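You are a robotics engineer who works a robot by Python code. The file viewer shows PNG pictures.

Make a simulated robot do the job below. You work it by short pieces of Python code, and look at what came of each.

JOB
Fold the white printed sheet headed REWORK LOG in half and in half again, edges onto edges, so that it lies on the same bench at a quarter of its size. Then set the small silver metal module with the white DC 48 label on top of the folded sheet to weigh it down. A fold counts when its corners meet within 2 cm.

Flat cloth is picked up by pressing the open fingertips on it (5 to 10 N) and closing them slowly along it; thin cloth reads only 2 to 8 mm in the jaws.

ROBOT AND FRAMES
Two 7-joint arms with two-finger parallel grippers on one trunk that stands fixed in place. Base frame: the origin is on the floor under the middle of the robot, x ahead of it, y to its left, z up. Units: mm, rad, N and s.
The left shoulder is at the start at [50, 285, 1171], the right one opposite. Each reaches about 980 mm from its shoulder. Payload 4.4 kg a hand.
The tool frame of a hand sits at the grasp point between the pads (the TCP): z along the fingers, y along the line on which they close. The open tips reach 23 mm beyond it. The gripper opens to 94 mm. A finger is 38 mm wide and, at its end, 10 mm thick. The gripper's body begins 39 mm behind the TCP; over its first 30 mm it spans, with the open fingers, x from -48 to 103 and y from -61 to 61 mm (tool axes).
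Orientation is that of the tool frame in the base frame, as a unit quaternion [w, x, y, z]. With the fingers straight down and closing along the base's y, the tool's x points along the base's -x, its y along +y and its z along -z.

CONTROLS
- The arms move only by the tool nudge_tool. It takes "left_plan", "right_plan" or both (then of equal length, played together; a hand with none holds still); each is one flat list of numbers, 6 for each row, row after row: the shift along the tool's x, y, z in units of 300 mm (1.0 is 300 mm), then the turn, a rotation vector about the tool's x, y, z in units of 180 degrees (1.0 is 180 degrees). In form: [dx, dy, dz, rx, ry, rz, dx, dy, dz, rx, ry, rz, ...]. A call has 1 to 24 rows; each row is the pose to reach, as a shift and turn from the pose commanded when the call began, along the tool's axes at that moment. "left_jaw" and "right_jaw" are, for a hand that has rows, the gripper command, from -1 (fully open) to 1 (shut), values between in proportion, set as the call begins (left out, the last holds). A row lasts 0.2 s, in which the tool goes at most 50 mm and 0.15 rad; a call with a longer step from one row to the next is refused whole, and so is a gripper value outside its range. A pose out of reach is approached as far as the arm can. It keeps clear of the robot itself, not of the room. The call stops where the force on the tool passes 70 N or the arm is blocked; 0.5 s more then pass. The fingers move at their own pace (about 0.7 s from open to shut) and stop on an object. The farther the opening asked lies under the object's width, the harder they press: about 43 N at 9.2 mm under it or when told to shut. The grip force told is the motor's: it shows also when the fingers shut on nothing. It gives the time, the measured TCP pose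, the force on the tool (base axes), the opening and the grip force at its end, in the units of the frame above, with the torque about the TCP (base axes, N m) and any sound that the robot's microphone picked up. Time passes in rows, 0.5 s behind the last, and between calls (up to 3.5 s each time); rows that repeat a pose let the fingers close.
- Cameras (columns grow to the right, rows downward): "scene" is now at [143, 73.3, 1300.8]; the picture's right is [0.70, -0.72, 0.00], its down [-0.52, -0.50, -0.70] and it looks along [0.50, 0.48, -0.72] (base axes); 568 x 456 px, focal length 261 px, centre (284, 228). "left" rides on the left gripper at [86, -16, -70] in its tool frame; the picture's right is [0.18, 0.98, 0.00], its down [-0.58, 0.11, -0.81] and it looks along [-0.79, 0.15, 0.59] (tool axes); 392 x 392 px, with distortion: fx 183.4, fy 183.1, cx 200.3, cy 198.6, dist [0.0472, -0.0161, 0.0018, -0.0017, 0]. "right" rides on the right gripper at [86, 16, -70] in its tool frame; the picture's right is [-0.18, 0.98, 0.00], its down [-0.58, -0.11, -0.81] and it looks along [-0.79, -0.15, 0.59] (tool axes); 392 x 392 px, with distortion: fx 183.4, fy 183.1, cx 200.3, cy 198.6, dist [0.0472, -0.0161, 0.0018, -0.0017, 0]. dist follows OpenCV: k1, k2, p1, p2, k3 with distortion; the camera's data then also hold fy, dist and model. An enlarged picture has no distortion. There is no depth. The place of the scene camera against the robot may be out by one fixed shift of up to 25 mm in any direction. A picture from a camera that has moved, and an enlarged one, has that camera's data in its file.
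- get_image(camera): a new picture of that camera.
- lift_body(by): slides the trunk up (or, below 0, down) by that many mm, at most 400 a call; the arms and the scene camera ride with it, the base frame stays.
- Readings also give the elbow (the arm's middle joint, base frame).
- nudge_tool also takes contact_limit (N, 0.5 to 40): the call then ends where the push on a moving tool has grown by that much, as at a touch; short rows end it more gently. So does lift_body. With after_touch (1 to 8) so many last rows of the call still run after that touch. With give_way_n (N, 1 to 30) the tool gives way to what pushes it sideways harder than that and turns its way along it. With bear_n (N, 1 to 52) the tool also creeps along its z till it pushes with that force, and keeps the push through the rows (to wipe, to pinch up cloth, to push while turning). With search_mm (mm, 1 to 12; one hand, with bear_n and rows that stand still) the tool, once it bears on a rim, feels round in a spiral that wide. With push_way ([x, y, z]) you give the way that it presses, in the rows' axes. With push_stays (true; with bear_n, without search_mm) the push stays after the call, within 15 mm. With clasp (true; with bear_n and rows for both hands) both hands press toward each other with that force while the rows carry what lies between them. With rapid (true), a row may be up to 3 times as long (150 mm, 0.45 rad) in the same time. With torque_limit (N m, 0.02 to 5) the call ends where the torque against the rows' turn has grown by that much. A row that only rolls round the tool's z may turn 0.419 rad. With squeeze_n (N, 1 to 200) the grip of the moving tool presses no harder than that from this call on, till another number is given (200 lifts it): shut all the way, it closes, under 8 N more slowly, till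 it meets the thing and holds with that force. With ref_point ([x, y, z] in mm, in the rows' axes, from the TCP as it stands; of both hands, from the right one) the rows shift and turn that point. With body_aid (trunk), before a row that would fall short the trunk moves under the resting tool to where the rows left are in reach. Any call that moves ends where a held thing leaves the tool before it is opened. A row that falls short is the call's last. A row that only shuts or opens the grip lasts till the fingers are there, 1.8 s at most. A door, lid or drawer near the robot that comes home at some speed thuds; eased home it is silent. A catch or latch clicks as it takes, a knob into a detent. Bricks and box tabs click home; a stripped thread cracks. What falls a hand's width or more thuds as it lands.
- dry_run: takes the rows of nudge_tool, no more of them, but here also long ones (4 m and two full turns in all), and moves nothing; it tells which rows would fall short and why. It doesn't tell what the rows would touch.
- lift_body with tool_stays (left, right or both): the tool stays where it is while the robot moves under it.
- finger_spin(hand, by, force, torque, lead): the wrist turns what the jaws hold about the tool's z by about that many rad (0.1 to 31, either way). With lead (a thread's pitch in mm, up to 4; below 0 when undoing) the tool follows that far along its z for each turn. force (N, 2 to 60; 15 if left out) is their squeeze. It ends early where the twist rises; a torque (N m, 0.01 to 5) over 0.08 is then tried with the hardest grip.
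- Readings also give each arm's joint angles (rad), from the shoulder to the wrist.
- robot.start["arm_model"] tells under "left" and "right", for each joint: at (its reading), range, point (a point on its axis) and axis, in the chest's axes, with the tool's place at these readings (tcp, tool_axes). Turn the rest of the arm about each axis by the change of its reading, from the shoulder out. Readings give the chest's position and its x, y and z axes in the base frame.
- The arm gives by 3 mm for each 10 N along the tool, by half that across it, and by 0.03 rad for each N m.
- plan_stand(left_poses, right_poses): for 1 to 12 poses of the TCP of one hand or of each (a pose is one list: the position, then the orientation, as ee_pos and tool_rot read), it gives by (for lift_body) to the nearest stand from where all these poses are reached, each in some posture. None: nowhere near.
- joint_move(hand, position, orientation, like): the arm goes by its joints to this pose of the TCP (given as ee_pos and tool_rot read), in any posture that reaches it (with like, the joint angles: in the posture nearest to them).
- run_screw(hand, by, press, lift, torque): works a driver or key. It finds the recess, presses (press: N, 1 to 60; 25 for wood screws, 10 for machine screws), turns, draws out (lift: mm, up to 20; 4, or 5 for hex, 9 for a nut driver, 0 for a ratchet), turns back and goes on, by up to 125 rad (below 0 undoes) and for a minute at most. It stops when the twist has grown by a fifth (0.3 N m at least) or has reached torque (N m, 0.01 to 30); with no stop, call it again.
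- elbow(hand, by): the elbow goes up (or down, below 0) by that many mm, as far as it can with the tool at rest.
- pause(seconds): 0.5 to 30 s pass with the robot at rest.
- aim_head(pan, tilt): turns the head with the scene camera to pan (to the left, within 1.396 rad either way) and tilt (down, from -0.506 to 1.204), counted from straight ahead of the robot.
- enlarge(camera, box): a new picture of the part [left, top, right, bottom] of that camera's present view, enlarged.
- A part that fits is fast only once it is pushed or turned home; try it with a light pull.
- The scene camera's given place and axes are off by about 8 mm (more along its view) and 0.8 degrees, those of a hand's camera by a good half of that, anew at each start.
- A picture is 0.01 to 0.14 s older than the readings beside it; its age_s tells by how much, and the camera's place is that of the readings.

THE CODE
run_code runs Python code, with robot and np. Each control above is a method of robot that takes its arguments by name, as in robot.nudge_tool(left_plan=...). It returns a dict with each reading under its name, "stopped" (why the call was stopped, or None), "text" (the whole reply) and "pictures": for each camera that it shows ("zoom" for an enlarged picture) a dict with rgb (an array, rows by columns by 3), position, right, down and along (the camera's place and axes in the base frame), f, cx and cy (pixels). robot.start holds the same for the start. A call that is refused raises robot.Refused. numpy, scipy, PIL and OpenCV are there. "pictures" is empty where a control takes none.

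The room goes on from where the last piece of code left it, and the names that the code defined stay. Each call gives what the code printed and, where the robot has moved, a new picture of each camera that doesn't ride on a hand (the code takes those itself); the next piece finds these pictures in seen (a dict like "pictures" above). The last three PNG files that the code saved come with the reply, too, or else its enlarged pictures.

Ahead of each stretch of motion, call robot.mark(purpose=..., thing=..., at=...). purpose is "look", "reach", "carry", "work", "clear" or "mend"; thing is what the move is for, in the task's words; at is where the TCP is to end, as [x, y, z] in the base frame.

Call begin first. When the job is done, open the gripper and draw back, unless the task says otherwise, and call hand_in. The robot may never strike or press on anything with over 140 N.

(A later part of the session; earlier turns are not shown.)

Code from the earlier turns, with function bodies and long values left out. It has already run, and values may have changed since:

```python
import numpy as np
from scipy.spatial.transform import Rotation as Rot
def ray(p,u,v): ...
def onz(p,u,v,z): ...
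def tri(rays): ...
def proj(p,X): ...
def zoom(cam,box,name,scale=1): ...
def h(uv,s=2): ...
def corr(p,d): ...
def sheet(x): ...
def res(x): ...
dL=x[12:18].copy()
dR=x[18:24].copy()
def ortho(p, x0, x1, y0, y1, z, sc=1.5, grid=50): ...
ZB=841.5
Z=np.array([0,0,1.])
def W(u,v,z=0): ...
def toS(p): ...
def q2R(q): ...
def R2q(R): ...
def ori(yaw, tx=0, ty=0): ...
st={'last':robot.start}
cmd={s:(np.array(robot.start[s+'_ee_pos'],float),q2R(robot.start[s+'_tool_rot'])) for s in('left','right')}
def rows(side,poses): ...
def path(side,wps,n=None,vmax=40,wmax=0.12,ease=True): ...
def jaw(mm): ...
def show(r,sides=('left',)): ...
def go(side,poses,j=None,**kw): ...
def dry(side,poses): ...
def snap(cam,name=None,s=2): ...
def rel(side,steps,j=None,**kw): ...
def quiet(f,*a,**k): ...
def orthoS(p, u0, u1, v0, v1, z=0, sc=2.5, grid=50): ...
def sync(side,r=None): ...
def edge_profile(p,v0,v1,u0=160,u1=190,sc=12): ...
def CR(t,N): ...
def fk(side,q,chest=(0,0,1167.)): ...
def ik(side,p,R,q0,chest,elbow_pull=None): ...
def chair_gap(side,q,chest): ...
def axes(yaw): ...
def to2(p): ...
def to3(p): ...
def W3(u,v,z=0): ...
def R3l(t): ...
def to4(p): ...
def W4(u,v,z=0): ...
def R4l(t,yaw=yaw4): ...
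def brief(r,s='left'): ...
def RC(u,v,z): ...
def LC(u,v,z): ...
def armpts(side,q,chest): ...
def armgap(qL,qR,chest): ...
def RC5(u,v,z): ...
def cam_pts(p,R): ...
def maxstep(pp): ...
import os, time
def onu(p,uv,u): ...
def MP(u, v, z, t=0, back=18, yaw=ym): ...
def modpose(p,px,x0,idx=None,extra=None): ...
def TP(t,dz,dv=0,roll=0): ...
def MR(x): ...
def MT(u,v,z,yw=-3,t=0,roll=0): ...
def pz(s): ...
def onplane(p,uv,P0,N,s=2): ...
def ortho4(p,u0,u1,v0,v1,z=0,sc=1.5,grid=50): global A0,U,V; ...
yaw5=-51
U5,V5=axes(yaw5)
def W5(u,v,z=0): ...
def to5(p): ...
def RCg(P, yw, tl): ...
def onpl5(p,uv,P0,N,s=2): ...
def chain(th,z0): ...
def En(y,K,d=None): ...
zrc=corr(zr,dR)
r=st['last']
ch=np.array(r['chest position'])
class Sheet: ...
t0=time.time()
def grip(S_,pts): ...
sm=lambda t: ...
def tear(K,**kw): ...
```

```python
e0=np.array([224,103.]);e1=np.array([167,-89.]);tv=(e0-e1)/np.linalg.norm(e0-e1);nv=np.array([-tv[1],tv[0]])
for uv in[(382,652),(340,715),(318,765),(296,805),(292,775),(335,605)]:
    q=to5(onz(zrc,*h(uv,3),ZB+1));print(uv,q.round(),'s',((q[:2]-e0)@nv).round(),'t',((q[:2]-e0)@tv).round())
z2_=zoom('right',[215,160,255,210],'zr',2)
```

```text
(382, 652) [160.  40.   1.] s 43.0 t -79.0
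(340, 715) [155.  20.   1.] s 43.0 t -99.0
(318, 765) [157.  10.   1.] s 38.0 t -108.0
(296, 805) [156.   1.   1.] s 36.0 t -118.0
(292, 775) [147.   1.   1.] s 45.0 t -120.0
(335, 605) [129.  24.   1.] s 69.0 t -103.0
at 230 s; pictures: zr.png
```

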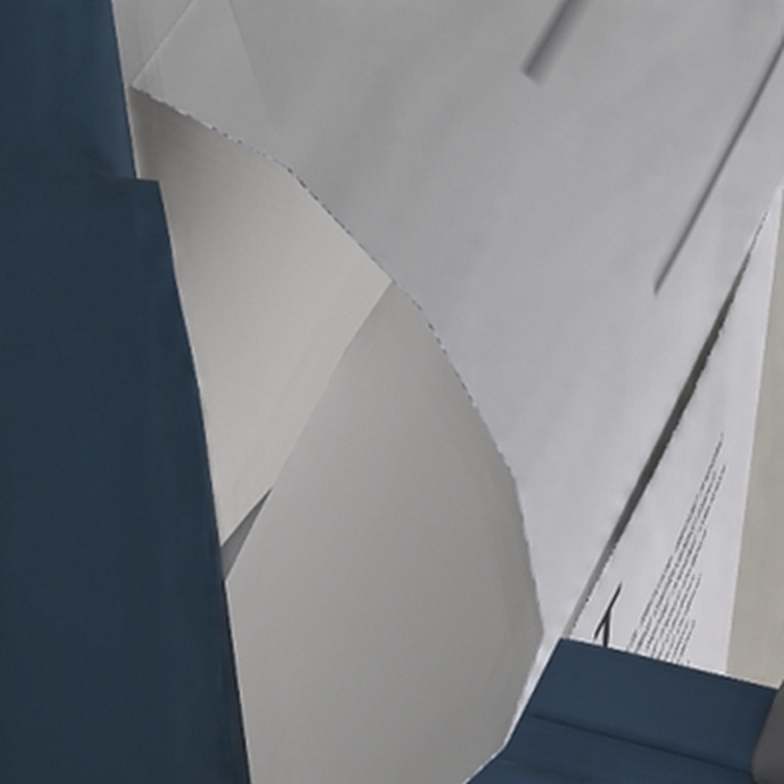

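```python
Wait=RCg(W5(32,-142,30),-57,55)
pp=path('right',[RCg(W5(22,-105,26),-55,59),Wait],vmax=25)
q=np.array(r['right_joint angles']);g=[]
for p,R in pp: q=ik('right',p,R,q,ch);g.append(round(chair_gap('right',q,ch)))
print(g)
robot.mark(purpose='mend',thing='REWORK LOG sheet: right hand out of the way',at=[float(a) for a in Wait[0]])
if min(g)>85:
    r=quiet(go,'right',pp)
    sync('left');p0,Ra=cmd['left'];tgt=W5(68,-3,to5(p0)[2])
    robot.mark(purpose='mend',thing='REWORK LOG sheet: slide it back for a longer pull',at=[float(a) for a in tgt])
    r=quiet(go,'left',path('left',[(tgt,Rot.from_euler('z',15,degrees=True)*Ra)],n=12),bear_n=5)
    pl_=snap('left','l');pr_=snap('right','r');zs=zoom('scene',[285,150,445,250],'zs',2)
```

```text
[100, 104, 109, 116, 120, 122]
>> right uvz [ -12.2 -161.8   47.8] F [-0.44 -0.07  0.3 ] T [ 0.05  -0.001  0.05 ] open 0.0 33.0 stop None elbow z 1171.7
>> left uvz [ 65.5 -22.9  24.2] F [ 1.37 -0.86  7.7 ] T [-0.007  0.094  0.   ] open 0.1 33.3 stop None elbow z 1135.4
at 235 s; pictures: scene, l.png, r.png, zs.png
```

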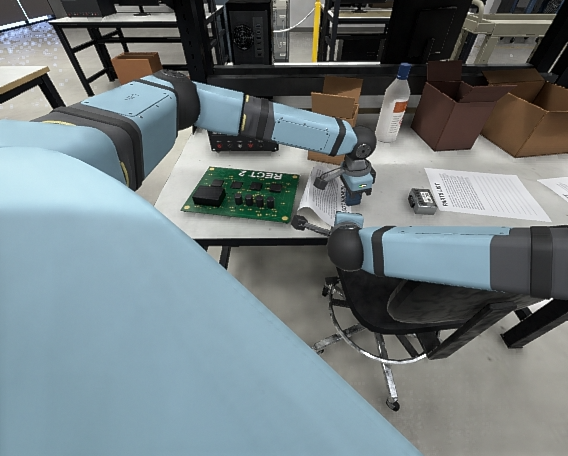

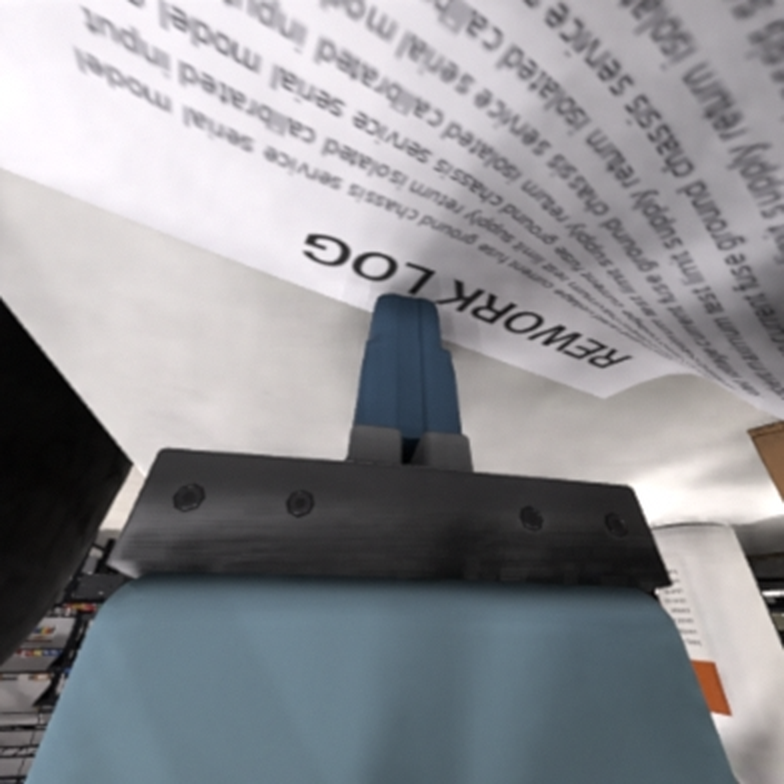

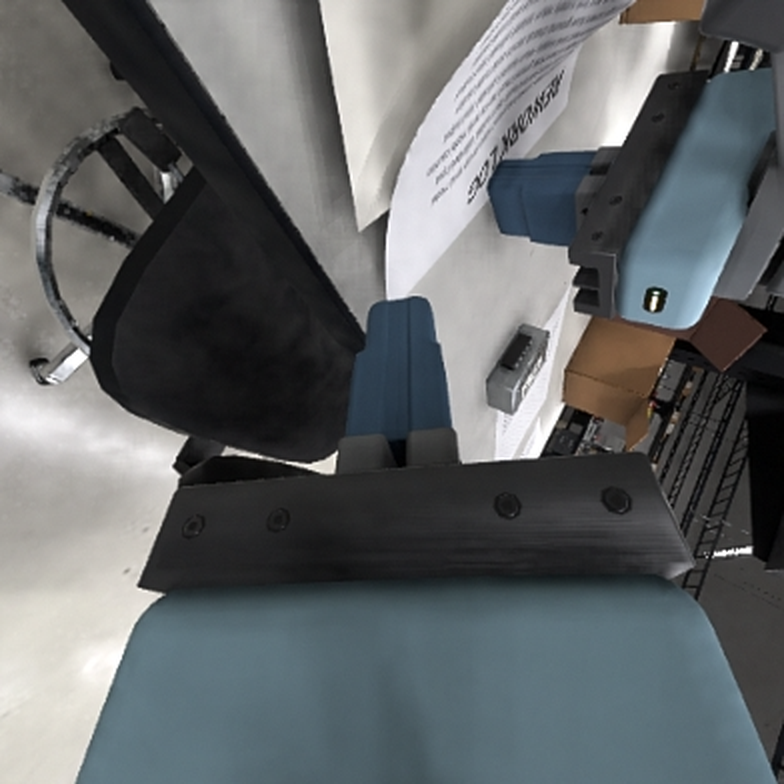

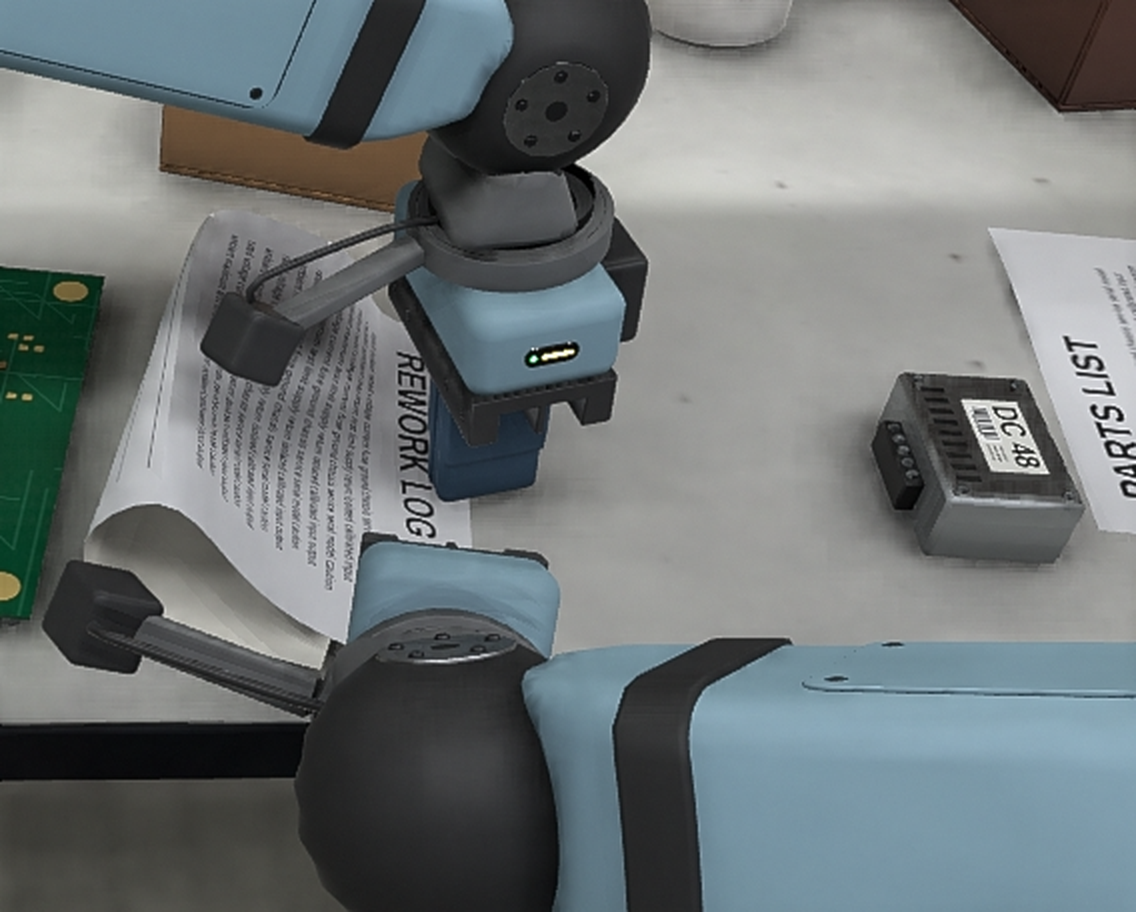

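```python
prc=corr(pr_,dR);plc=corr(pl_,dL)
for nm,uv in[('bottom corner',(359,232)),('bottom end',(385,210)),('bottom edge',(321,0)),('top edge',(410,292)),('top side',(388,292)),('top side',(386,250)),('top far corner',(567,113))]: print(nm,to5(onz(prc,*h(uv),ZB+1)).round())
print('left cam',to5(onz(plc,*h((603,398)),ZB+1)).round(),to5(onz(plc,*h((0,168)),ZB+1)).round())
zr=zoom('right',[150,20,290,160],'zr',2)
```

```text
bottom corner [  18. -116.    1.]
bottom end [ 21. -99.   1.]
bottom edge [ -37. -100.    1.]
top edge [ 64. -99.   1.]
top side [  52. -112.    1.]
top side [  34. -105.    1.]
top far corner [81. 96.  1.]
left cam [76. 97.  1.] [  66. -104.    1.]
at 235 s; pictures: zr.png
```

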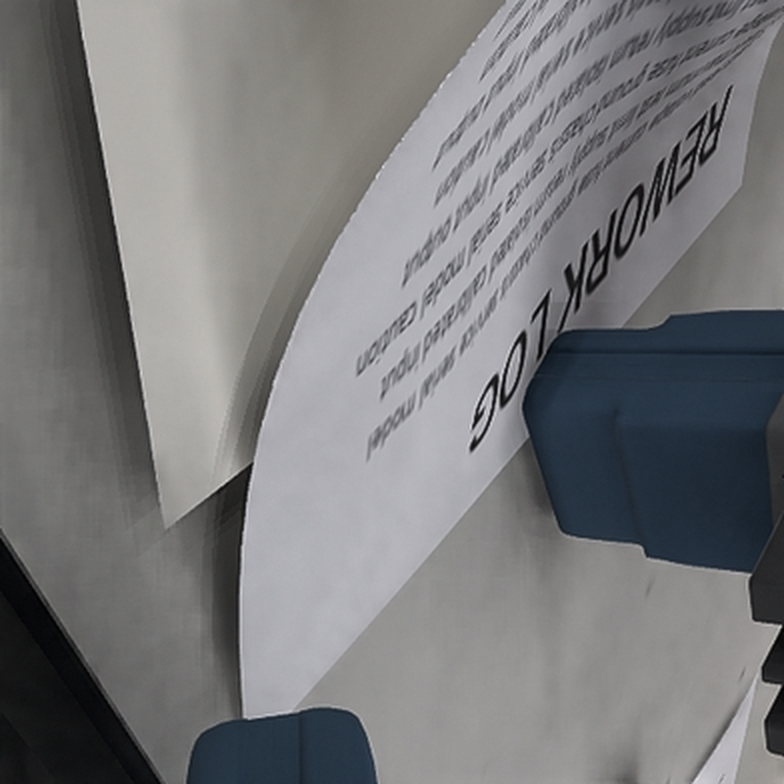

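```python
sync('left');p0,Ra=cmd['left'];Rl=ori(yaw5-3,0,-6)
ppL=path('left',[(p0+34*Z+4*U5,Ra),(W5(72,-45,66),ori(yaw5+5,0,-6)),(W5(66,-80,62),Rl)],n=8)
Wait=RCg(W5(22,-168,36),-57,55);ppR=path('right',[Wait],n=8)
def go2(ppL,ppR,jl=None,jr=None,**kw):
    a=dict(left_plan=rows('left',ppL),right_plan=rows('right',ppR))
    if jl is not None:a['left_jaw']=jl
    if jr is not None:a['right_jaw']=jr
    r=robot.nudge_tool(**a,**kw);st['last']=r
    if r['stopped']: sync('left');sync('right')
    else: cmd['left']=ppL[-1];cmd['right']=ppR[-1]
    brief(r,'left');brief(r,'right');return r
q=np.array(r['right_joint angles']);q=ik('right',*Wait,q,ch);print(chair_gap('right',q,ch),maxstep(ppL))
robot.mark(purpose='mend',thing='REWORK LOG sheet: reach the free part of its top end',at=[float(a) for a in W5(66,-80,24)])
r=go2(ppL,ppR)
pl_=snap('left','l');pr_=snap('right','r');zs=zoom('scene',[285,150,445,250],'zs',2)
```

```text
139.97422802203167 (np.float64(18.55514390465399), 0.06407527271170756)
>> left uvz [ 41.1 -93.2  59.4] F [-0.53  0.73 -0.8 ] T [-0.012  0.016  0.01 ] open 0.1 32.9 stop None elbow z 1151.9
>> right uvz [ -27.9 -183.4   52.9] F [ 0.28 -0.04  0.4 ] T [-0.014  0.002 -0.02 ] open 0.0 33.8 stop None elbow z 1176.8
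at 238 s; pictures: scene, l.png, r.png, zs.png
```

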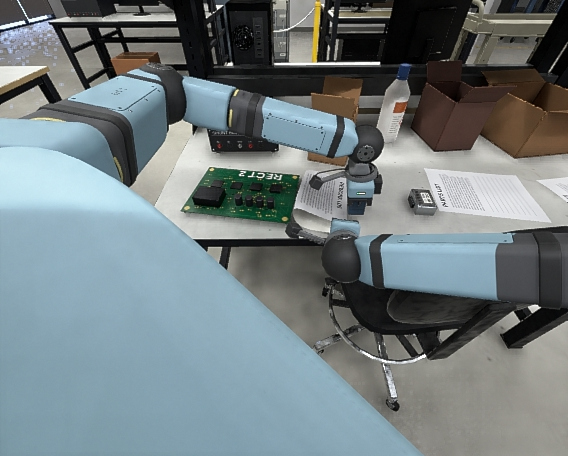

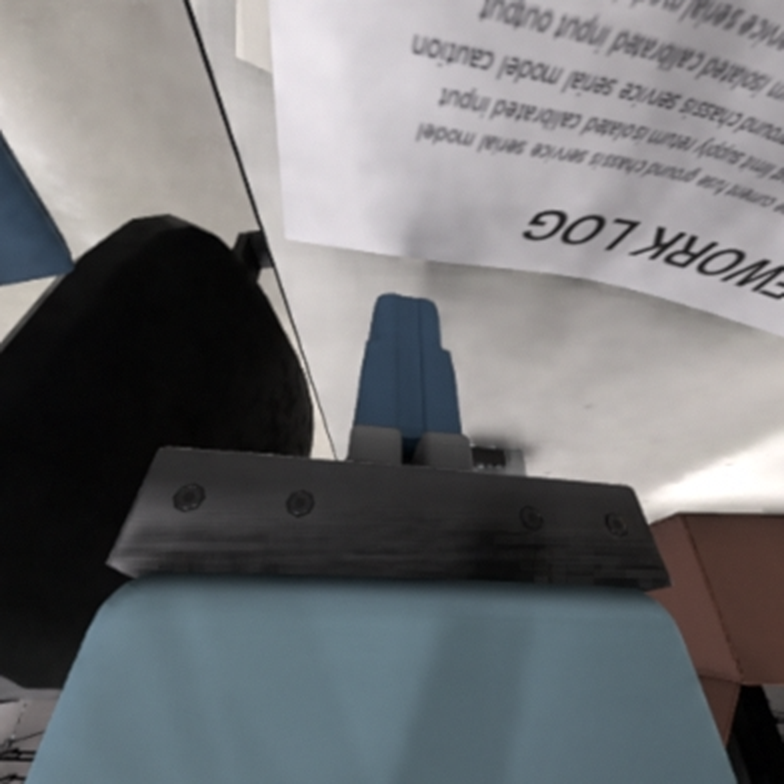

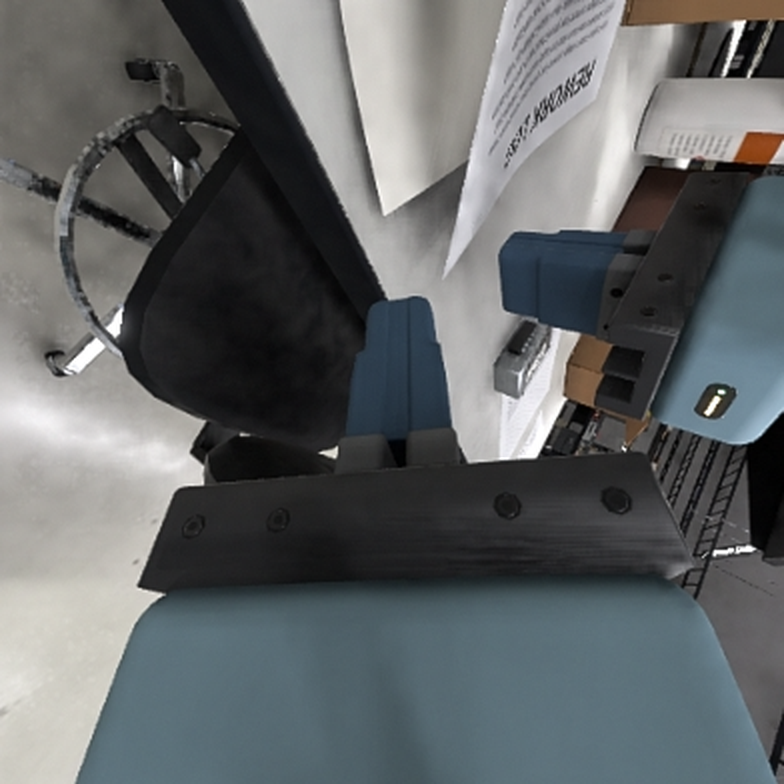

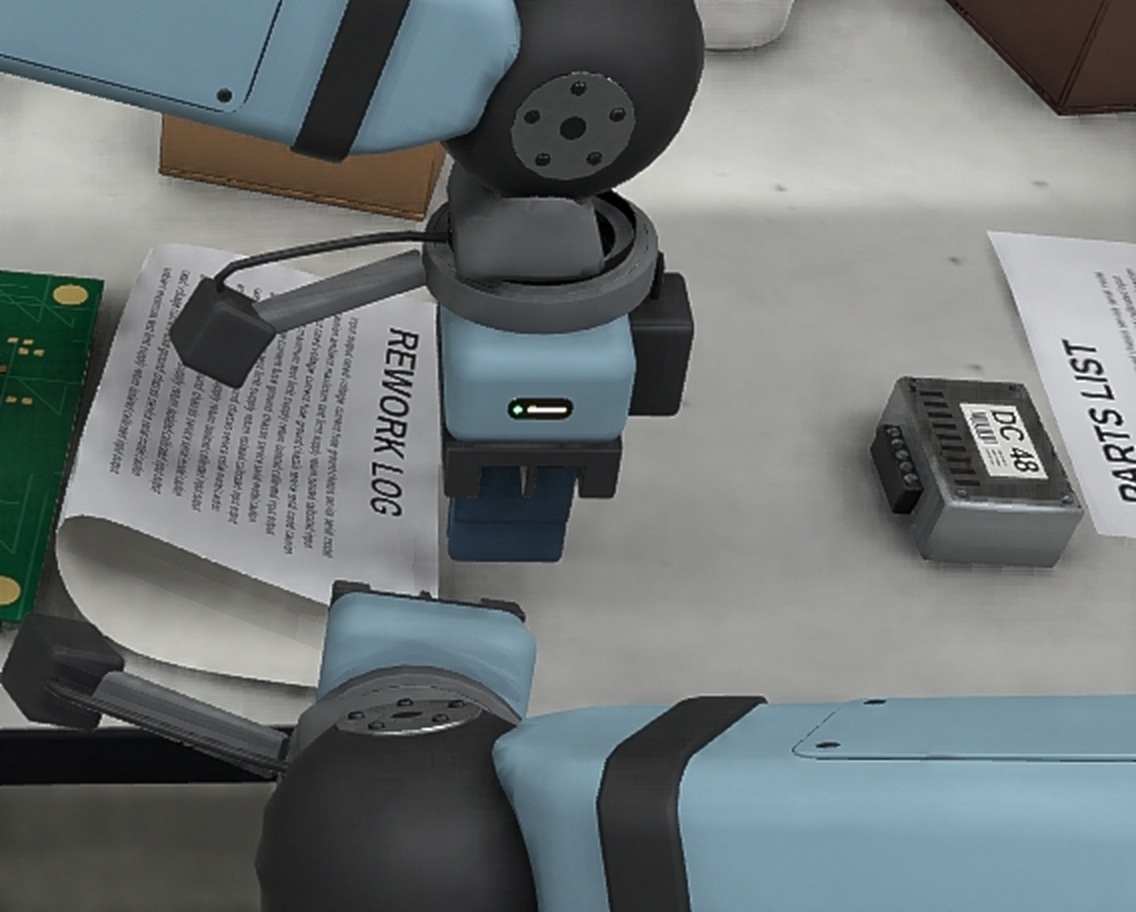

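```python
prc=corr(pr_,dR);plc=corr(pl_,dL)
for nm,a_,b_ in[('top front corner',(286,238),(443,277)),('bottom front corner',(237,58),(384,215)),('G',(526,222),(507,165))]:
    X,e=tri([ray(plc,*h(a_)),ray(prc,*h(b_))]);print(nm,to5(X).round(1),e)
print('bottom end',to5(onz(prc,*h((465,163)),ZB+1)).round(),to5(onz(prc,*h((384,215)),ZB+1)).round())
for uv in[(420,259),(560,274)]: print(uv,[to5(onz(plc,*h(uv),ZB+z_)).round()[:2] for z_ in(1,10,20)])
```

```text
top front corner [  49.4 -115.    21.8] [1.3, 1.3]
bottom front corner [  14.5 -124.5    5.5] [1.1, 1.1]
G [ 37.8 -44.5  18.1] [0.7, 0.7]
bottom end [ 33. -55.   1.] [  17. -120.    1.]
(420, 259) [array([ 68., -71.]), array([ 61., -72.]), array([ 53., -74.])]
(560, 274) [array([ 67., -14.]), array([ 60., -19.]), array([ 52., -26.])]
at 238 s; pictures: none, as the robot has not moved
```

```python
def edge3(pa,a0,a1,pb,uvs):
    o,d1=ray(pa,*h(a0));_,d2=ray(pa,*h(a1));N=np.cross(d1,d2);return [onpl5(pb,uv,o,N).round(1) for uv in uvs]
print('top',edge3(plc,(286,238),(270,0),prc,[(443,277),(458,210),(470,150),(487,70),(505,0)]))
print('bottom',[to5(onz(prc,*h(uv),ZB+2)).round(1) for uv in[(384,215),(368,150),(352,70),(340,0)]],[to5(onz(plc,*h(uv),ZB+2)).round(1) for uv in[(237,58),(233,0),(270,72)]])
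print('bench edge',[to5(onz(plc,*h(uv),ZB-1)).round(1) for uv in[(190,0),(262,230),(335,455)]])
```

```text
top [array([  47.7, -115.4,   21.6]), array([  16. , -111.1,   30.9]), array([  -4.1, -108.5,   36.3]), array([ -23.8, -105.9,   41.8]), array([ -36.7, -104. ,   46.3])]
bottom [array([  16.1, -121.1,    2. ]), array([  -7.6, -119.5,    2. ]), array([ -28.7, -116.4,    2. ]), array([ -43. , -113.5,    2. ])] [array([  16.9, -126.1,    2. ]), array([   6.6, -124.5,    2. ]), array([  18.4, -118.5,    2. ])]
bench edge [array([   8.9, -135.2,   -1. ]), array([  67. , -129.9,   -1. ]), array([ 290. , -106.3,   -1. ])]
at 238 s; pictures: none, as the robot has not moved
```

```python
yw,tl=-58,57
ppR=path('right',[RCg(W5(-6,-138,13),yw,tl),RCg(W5(-8,-122,8),yw,tl),RCg(W5(-8,-108,4.5),yw,tl)],n=8)
ppL=path('left',[(W5(55,-28,60),ori(yaw5,0,-6))],n=8)
print(robot.dry_run(right_plan=rows('right',ppR))['text'])
robot.mark(purpose='mend',thing='REWORK LOG sheet: hold its lower corner',at=[float(a) for a in RCg(W5(-8,-108,1),yw,tl)[0]])
r=go2(ppL,ppR)
pr_=snap('right','r0');pl_=snap('left','l')
r=quiet(go,'right',[RCg(W5(-8,-108,z_),yw,tl) for z_ in(1,-1.5,-3)],contact_limit=4)
pr_=snap('right','r');pl_=snap('left','l')
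```

```text
every row is in reach
>> left uvz [ 45.7 -40.1  56.4] F [-1.1   0.32 -0.2 ] T [-0.014  0.002  0.   ] open 0.1 33.2 stop None elbow z 1153.5
>> right uvz [ -40.6 -116.7   20.1] F [-0.01  0.36  0.  ] T [-0.056  0.009  0.01 ] open 0.0 32.5 stop None elbow z 1135.4
>> right uvz [ -41.  -118.8   19.4] F [-0.22 -0.04  0.8 ] T [-0.004  0.022  0.   ] open 0.0 32.8 stop stopped in row 2 (right hand): the force on the tool changed by as much as was asked; the commanded pose now lies on the row's line, as far along as the tool got elbow z 1135.3
at 241 s; pictures: scene, r0.png, r.png, l.png
```

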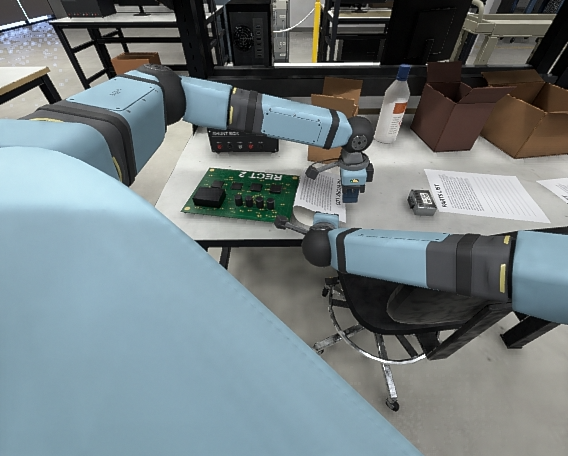

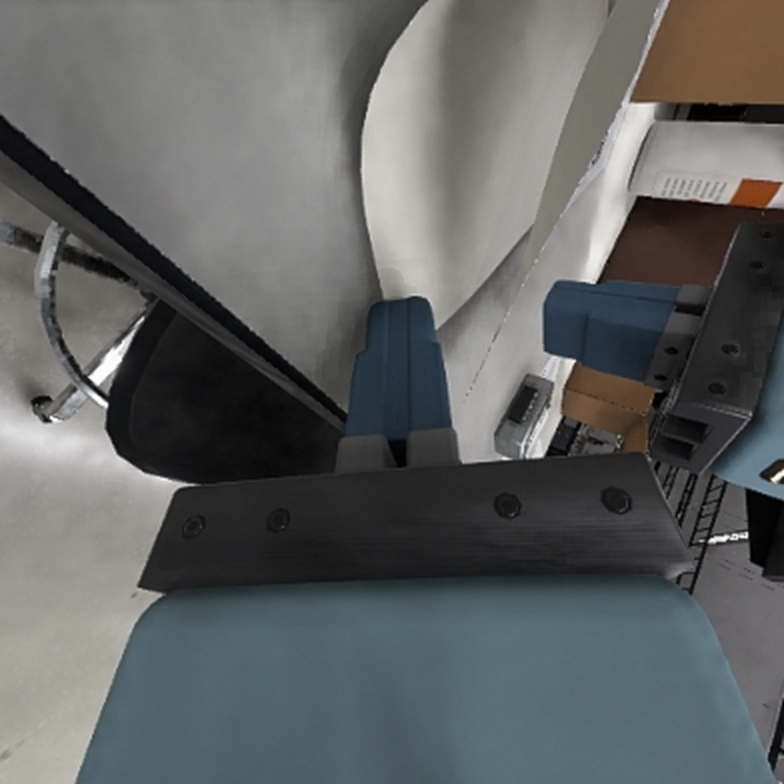

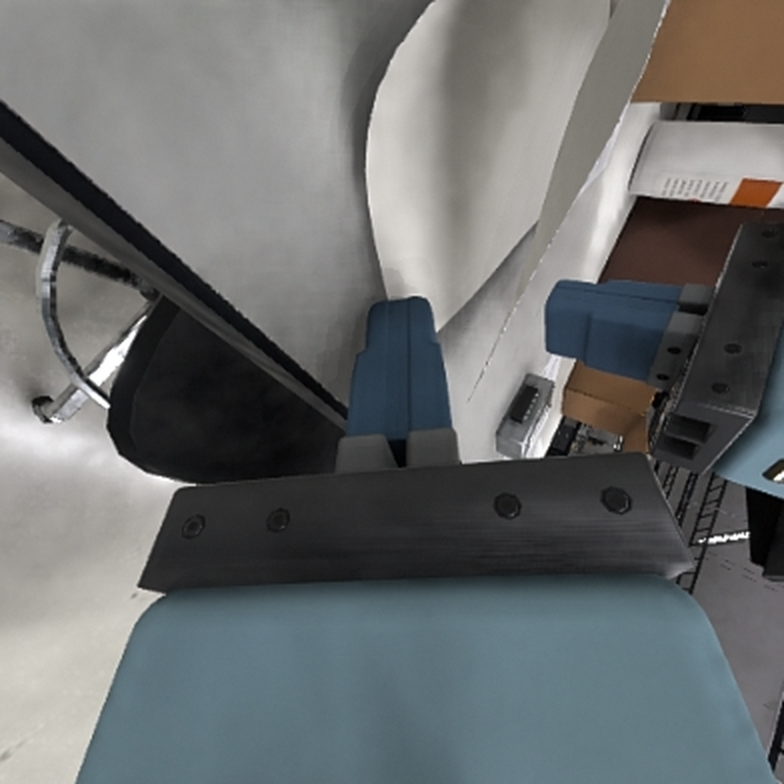

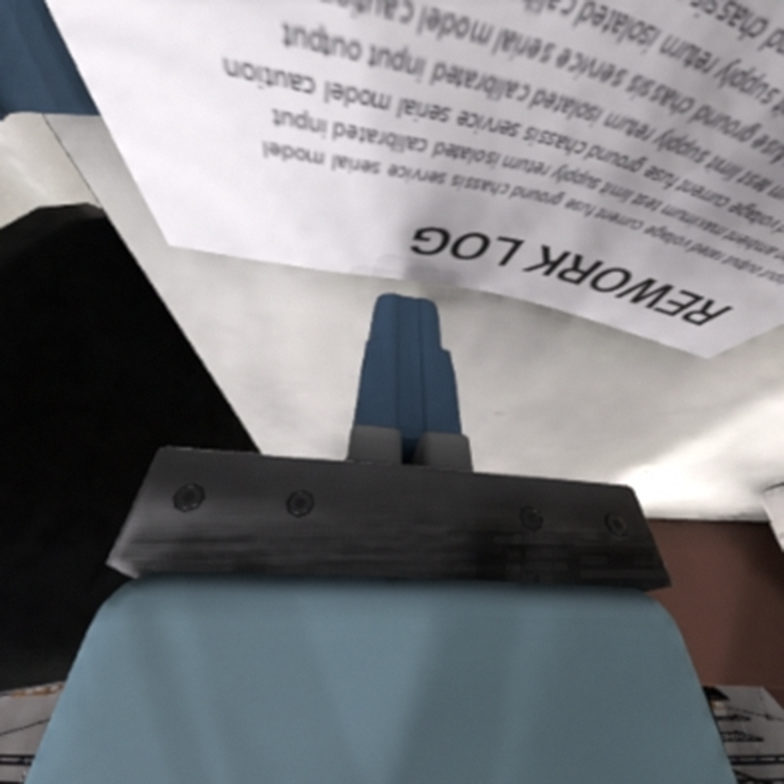

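```python
p,R=cmd['right']
r=quiet(go,'right',[(p,R)]*3,bear_n=6,push_way=R.inv().apply([0,0,-1]).tolist(),push_stays=True)
Rl=ori(yaw5,0,-6)
robot.mark(purpose='mend',thing='REWORK LOG sheet: pull it open',at=[float(a) for a in W5(190,-20,24)])
r=quiet(go,'left',path('left',[(W5(52,-28,30),Rl)],n=3,ease=False))
r=quiet(go,'left',[(W5(52,-28,z_),Rl) for z_ in(27,24,22)],contact_limit=4);brief(r,'right')
pl_=snap('left','l0')
sync('left');p0,Ra=cmd['left']
r=quiet(go,'left',path('left',[(p0+36*U5,Ra)],n=6),bear_n=4);brief(r,'right')
pr_=snap('right','r');pl_=snap('left','l')
```

```text
>> right uvz [ -41.  -118.8   19.2] F [ 2.11 -0.61  4.33] T [ 0.14   0.028 -0.03 ] open 0.0 32.9 stop None elbow z 1134.9
>> left uvz [ 41.7 -41.   26. ] F [0.36 0.01 0.7 ] T [-0.024 -0.018  0.   ] open 0.1 33.1 stop None elbow z 1137.0
>> left uvz [ 41.6 -40.6  23.9] F [ 0.64 -0.03  0.2 ] T [-0.002 -0.014  0.03 ] open 0.1 33.3 stop stopped in row 2 (left hand): the force on the tool changed by as much as was asked; the commanded pose now lies on the row's line, as far along as the tool got elbow z 1134.8
>> right uvz [ -41.  -118.8   19.1] F [ 2.16 -1.27  7.7 ] T [ 0.157  0.04  -0.03 ] open 0.0 33.0 stop stopped in row 2 (left hand): the force on the tool changed by as much as was asked; the commanded pose now lies on the row's line, as far along as the tool got elbow z 1134.9
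>> left uvz [ 77.  -49.5  24.3] F [-0.42  0.07  2.2 ] T [0.007 0.042 0.02 ] open 0.1 33.3 stop None elbow z 1132.2
>> right uvz [ -41.  -118.8   19.2] F [3.02 0.09 5.1 ] T [ 0.082 -0.027 -0.04 ] open 0.0 33.3 stop None elbow z 1134.9
at 245 s; pictures: scene, l0.png, r.png, l.png
```

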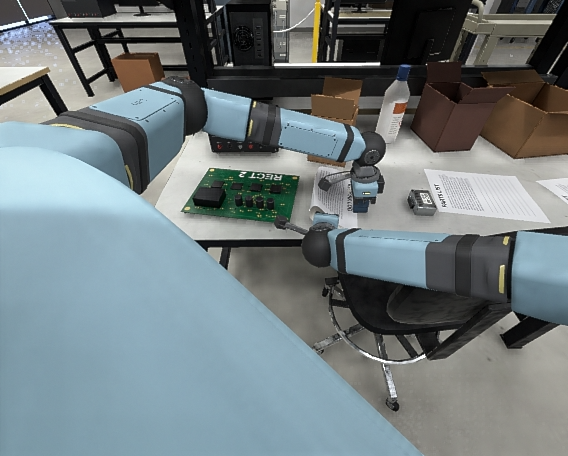

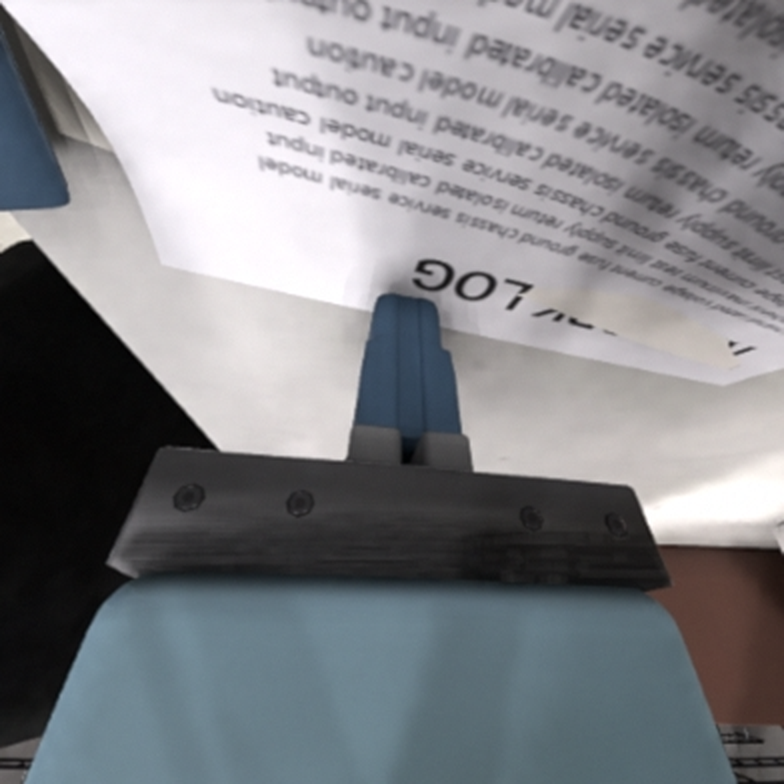

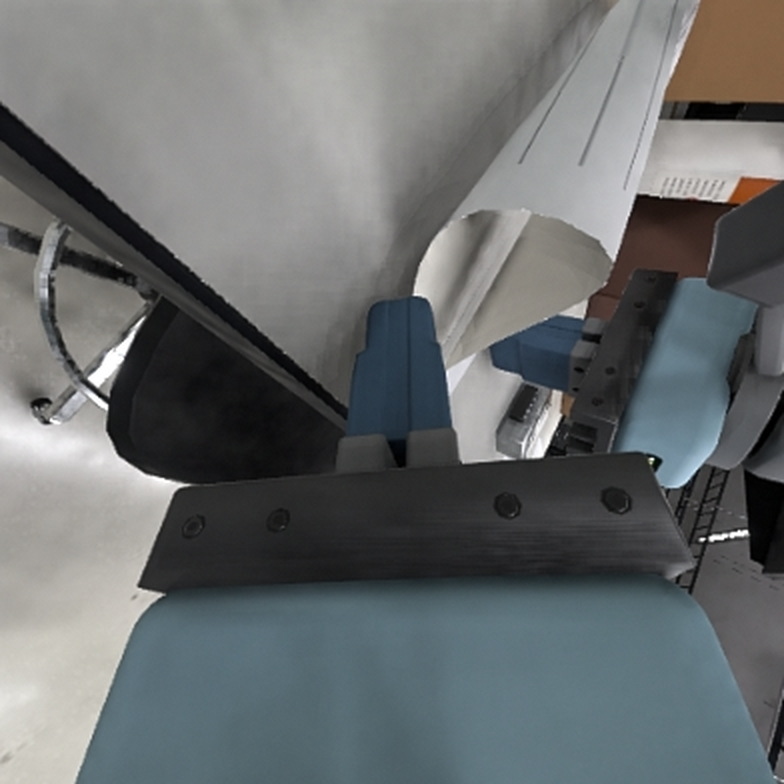

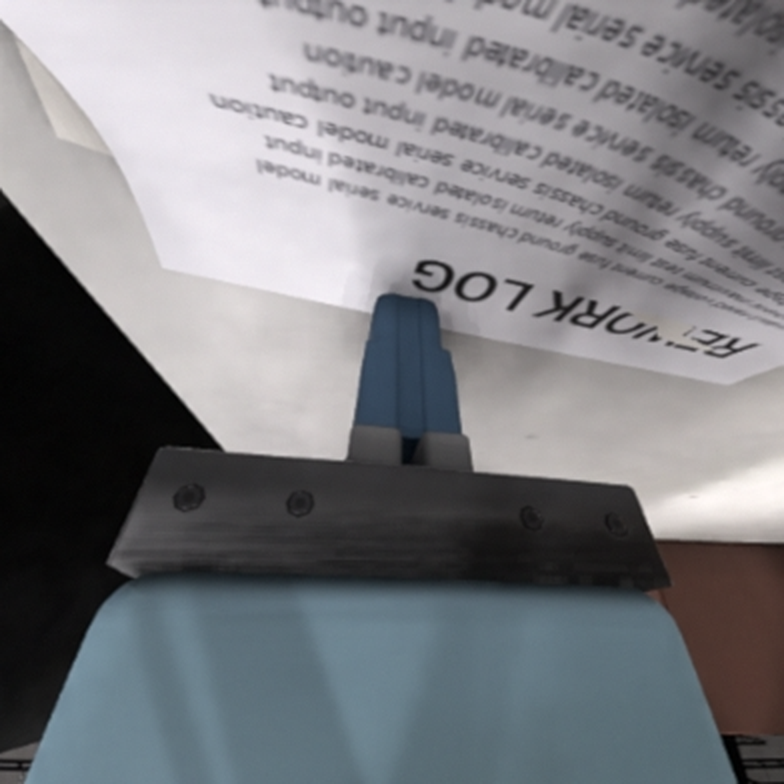

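```python
prc=corr(pr_,dR);plc=corr(pl_,dL)
print('bottom',[to5(onz(plc,*h(uv),ZB+1)).round(1) for uv in[(60,138),(35,85),(12,30),(112,154)]])
print('top edge',[to5(onz(plc,*h(uv),ZB+1)).round(1) for uv in[(163,267),(730,384)]])
print('rim',[onpl5(prc,uv,W5(0,-103),V5).round() for uv in[(414,292),(425,250),(460,213),(520,210),(575,228),(612,262),(590,297),(520,332),(452,367)]])
print('rim on bench',to5(onz(prc,*h((414,292)),ZB+2)).round(), 'right tcp',to5(np.array(r['right_ee_pos'])).round(1))
zr=zoom('right',[170,90,320,240],'zr',2);zs=zoom('scene',[295,170,385,240],'zs',2)
```

```text
bottom [array([  50.2, -107.3,    1. ]), array([  40.9, -106.7,    1. ]), array([  32.6, -105.8,    1. ]), array([ 51.4, -98.2,   1. ])]
top edge [array([ 81.9, -98.5,   1. ]), array([ 97.9, 109.4,   1. ])]
rim [array([ -23., -103.,   12.]), array([ -40., -103.,   20.]), array([ -51., -103.,   31.]), array([ -54., -103.,   44.]), array([ -52., -103.,   54.]), array([ -46., -103.,   62.]), array([ -36., -103.,   60.]), array([ -18., -103.,   45.]), array([  13., -103.,   20.])]
rim on bench [ -9. -92.   2.] right tcp [  -8.8 -125.4   19.2]
at 245 s; pictures: zr.png, zs.png
```

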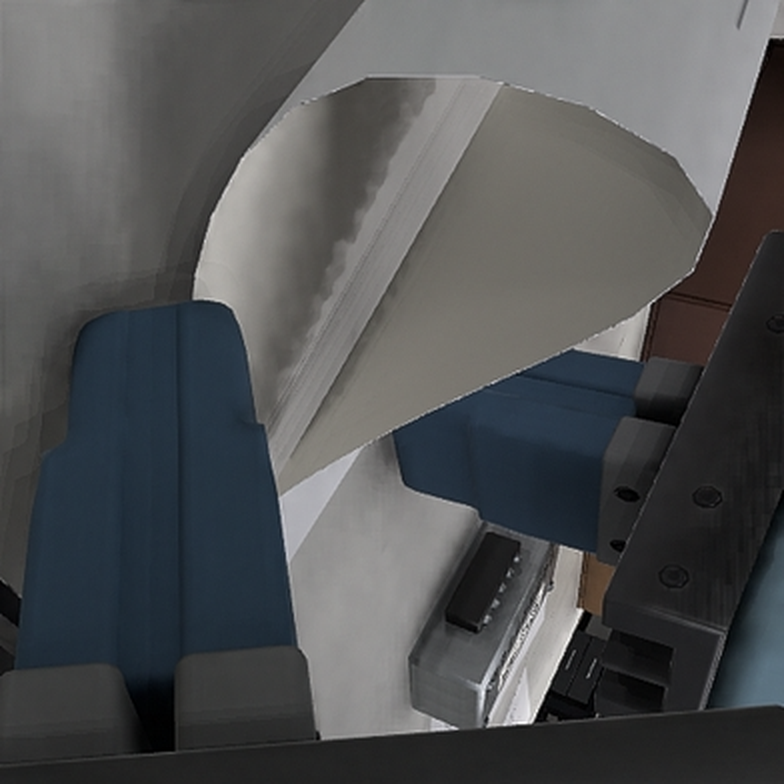

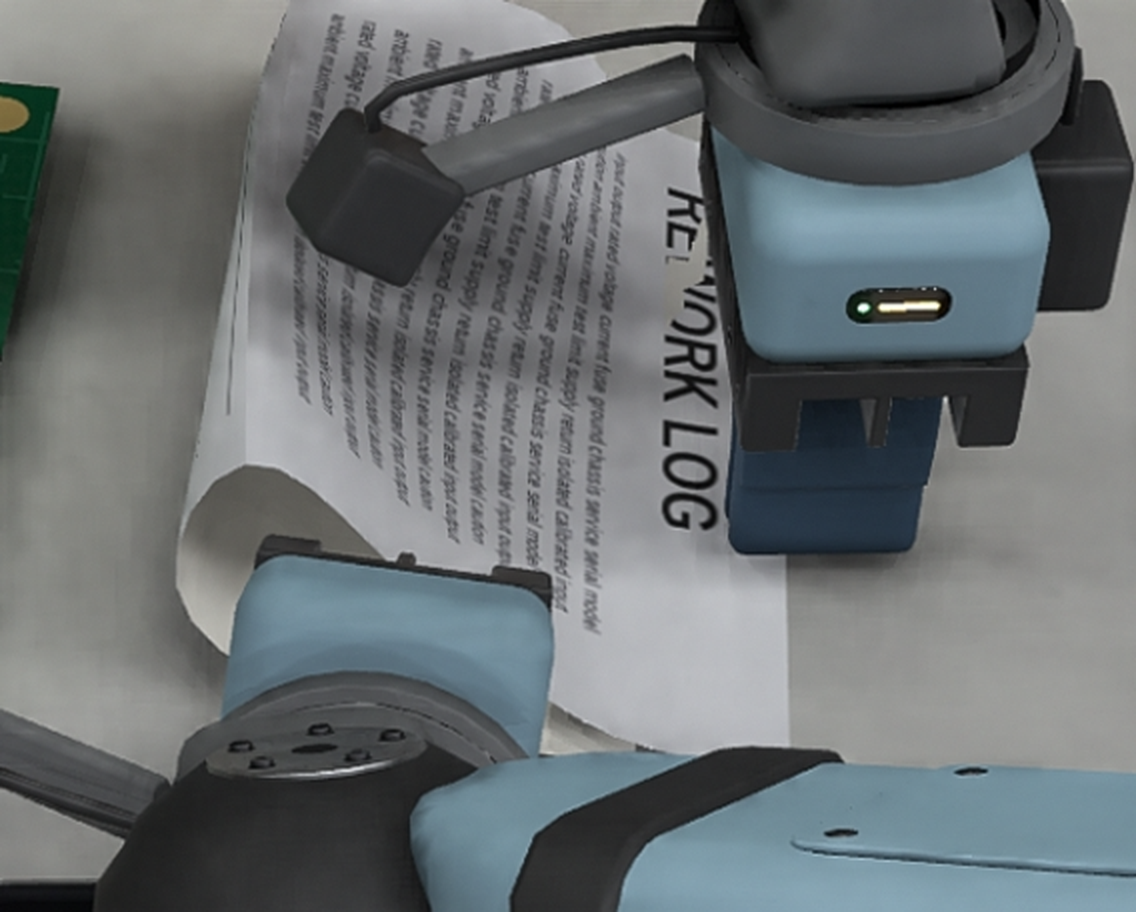

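```python
sync('right')
pp=path('right',[RCg(W5(-7,-104,8),yw,tl),RCg(W5(-6,-78,7.5),yw,tl)],n=5)
print(robot.dry_run(right_plan=rows('right',pp))['text'])
robot.mark(purpose='mend',thing='REWORK LOG sheet: hold its lower half',at=[float(a) for a in RCg(W5(-6,-78,1),yw,tl)[0]])
r=quiet(go,'right',pp)
r=quiet(go,'right',[RCg(W5(-6,-78,z_),yw,tl) for z_ in(3,0,-2.5)],contact_limit=5)
pr_=snap('right','r');pl_=snap('left','l');zs=zoom('scene',[295,170,385,240],'zs',2)
```

```text
every row is in reach
>> right uvz [-31.6 -88.4  24.5] F [ 0.38  0.15 -0.1 ] T [ 0.012 -0.016  0.01 ] open 0.0 32.9 stop None elbow z 1118.0
>> right uvz [-32.4 -87.1  20.3] F [-0.11 -0.7  -0.4 ] T [ 0.05  -0.001  0.03 ] open 0.0 33.4 stop stopped in row 3 (right hand): the force on the tool changed by as much as was asked; the commanded pose now lies on the row's line, as far along as the tool got elbow z 1112.5
at 248 s; pictures: scene, r.png, l.png, zs.png
```

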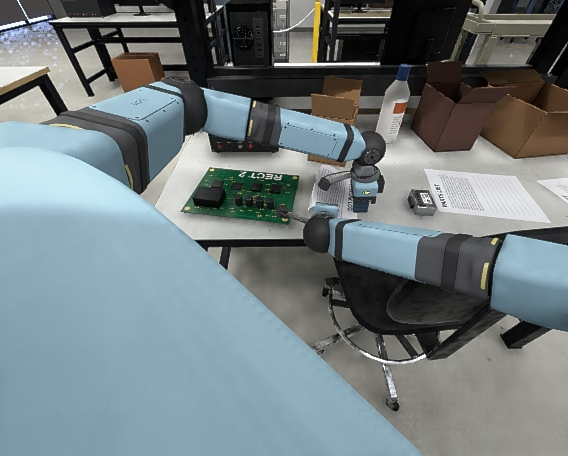

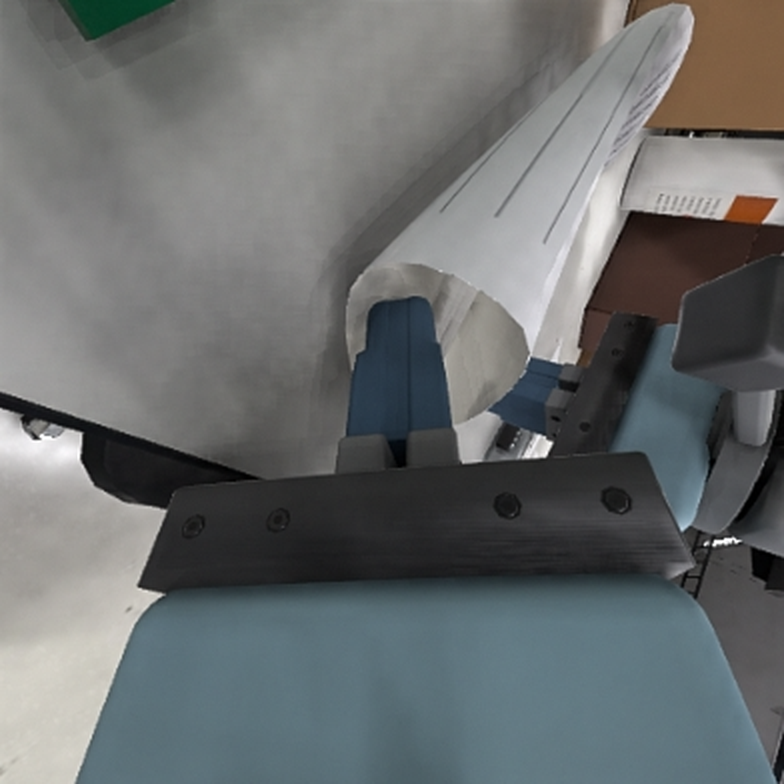

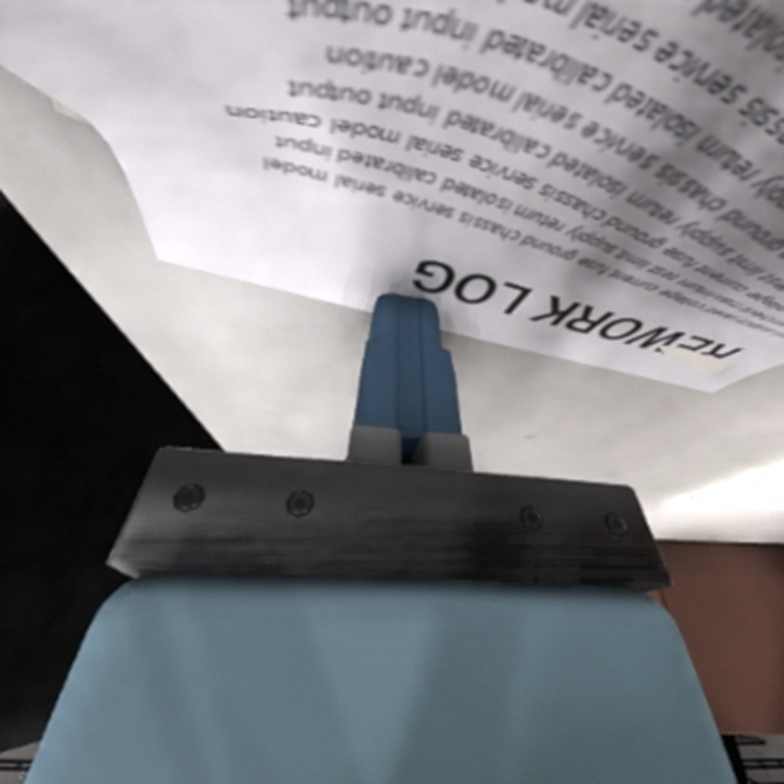

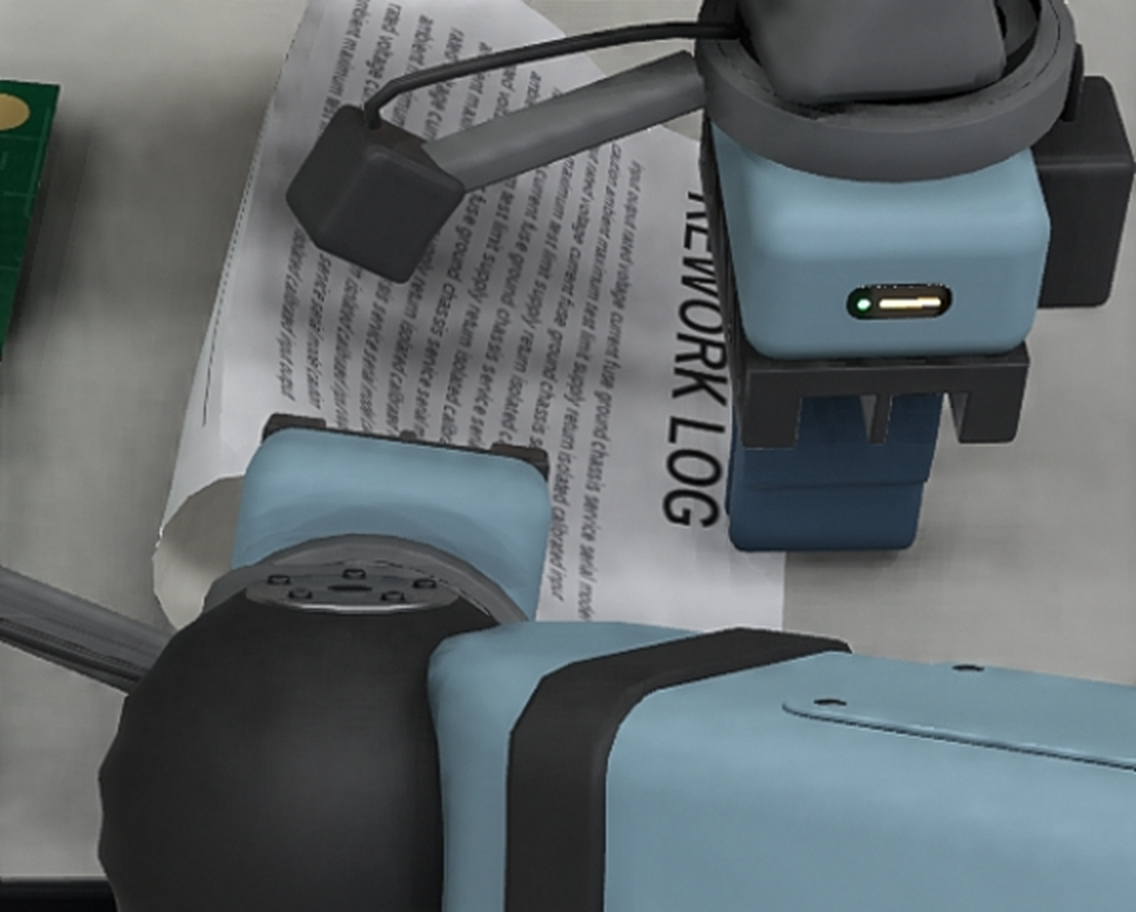

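```python
p,R=cmd['right']
r=quiet(go,'right',[(p,R)]*4,bear_n=6,push_way=R.inv().apply([0,0,-1]).tolist(),push_stays=True)
sync('left');p0,Ra=cmd['left']
robot.mark(purpose='mend',thing='REWORK LOG sheet: pull it open',at=[float(a) for a in W5(190,-28,24)])
r=quiet(go,'left',path('left',[(p0+40*U5,Ra)],n=7),bear_n=4);brief(r,'right')
pr_=snap('right','r');pl_=snap('left','l');zs=zoom('scene',[295,165,395,240],'zs',2)
```

```text
>> right uvz [-32.4 -87.2  19.9] F [-0.54  0.71  5.6 ] T [ 0.085 -0.049  0.03 ] open 0.0 33.4 stop None elbow z 1111.8
>> left uvz [115.9 -60.5  23.8] F [ 0.06 -0.08  2.4 ] T [ 0.041  0.079 -0.02 ] open 0.1 33.3 stop None elbow z 1123.2
>> right uvz [-32.5 -87.1  19.9] F [-0.54  1.09  7.3 ] T [ 0.121 -0.048  0.02 ] open 0.0 32.8 stop None elbow z 1111.8
at 251 s; pictures: scene, r.png, l.png, zs.png
```

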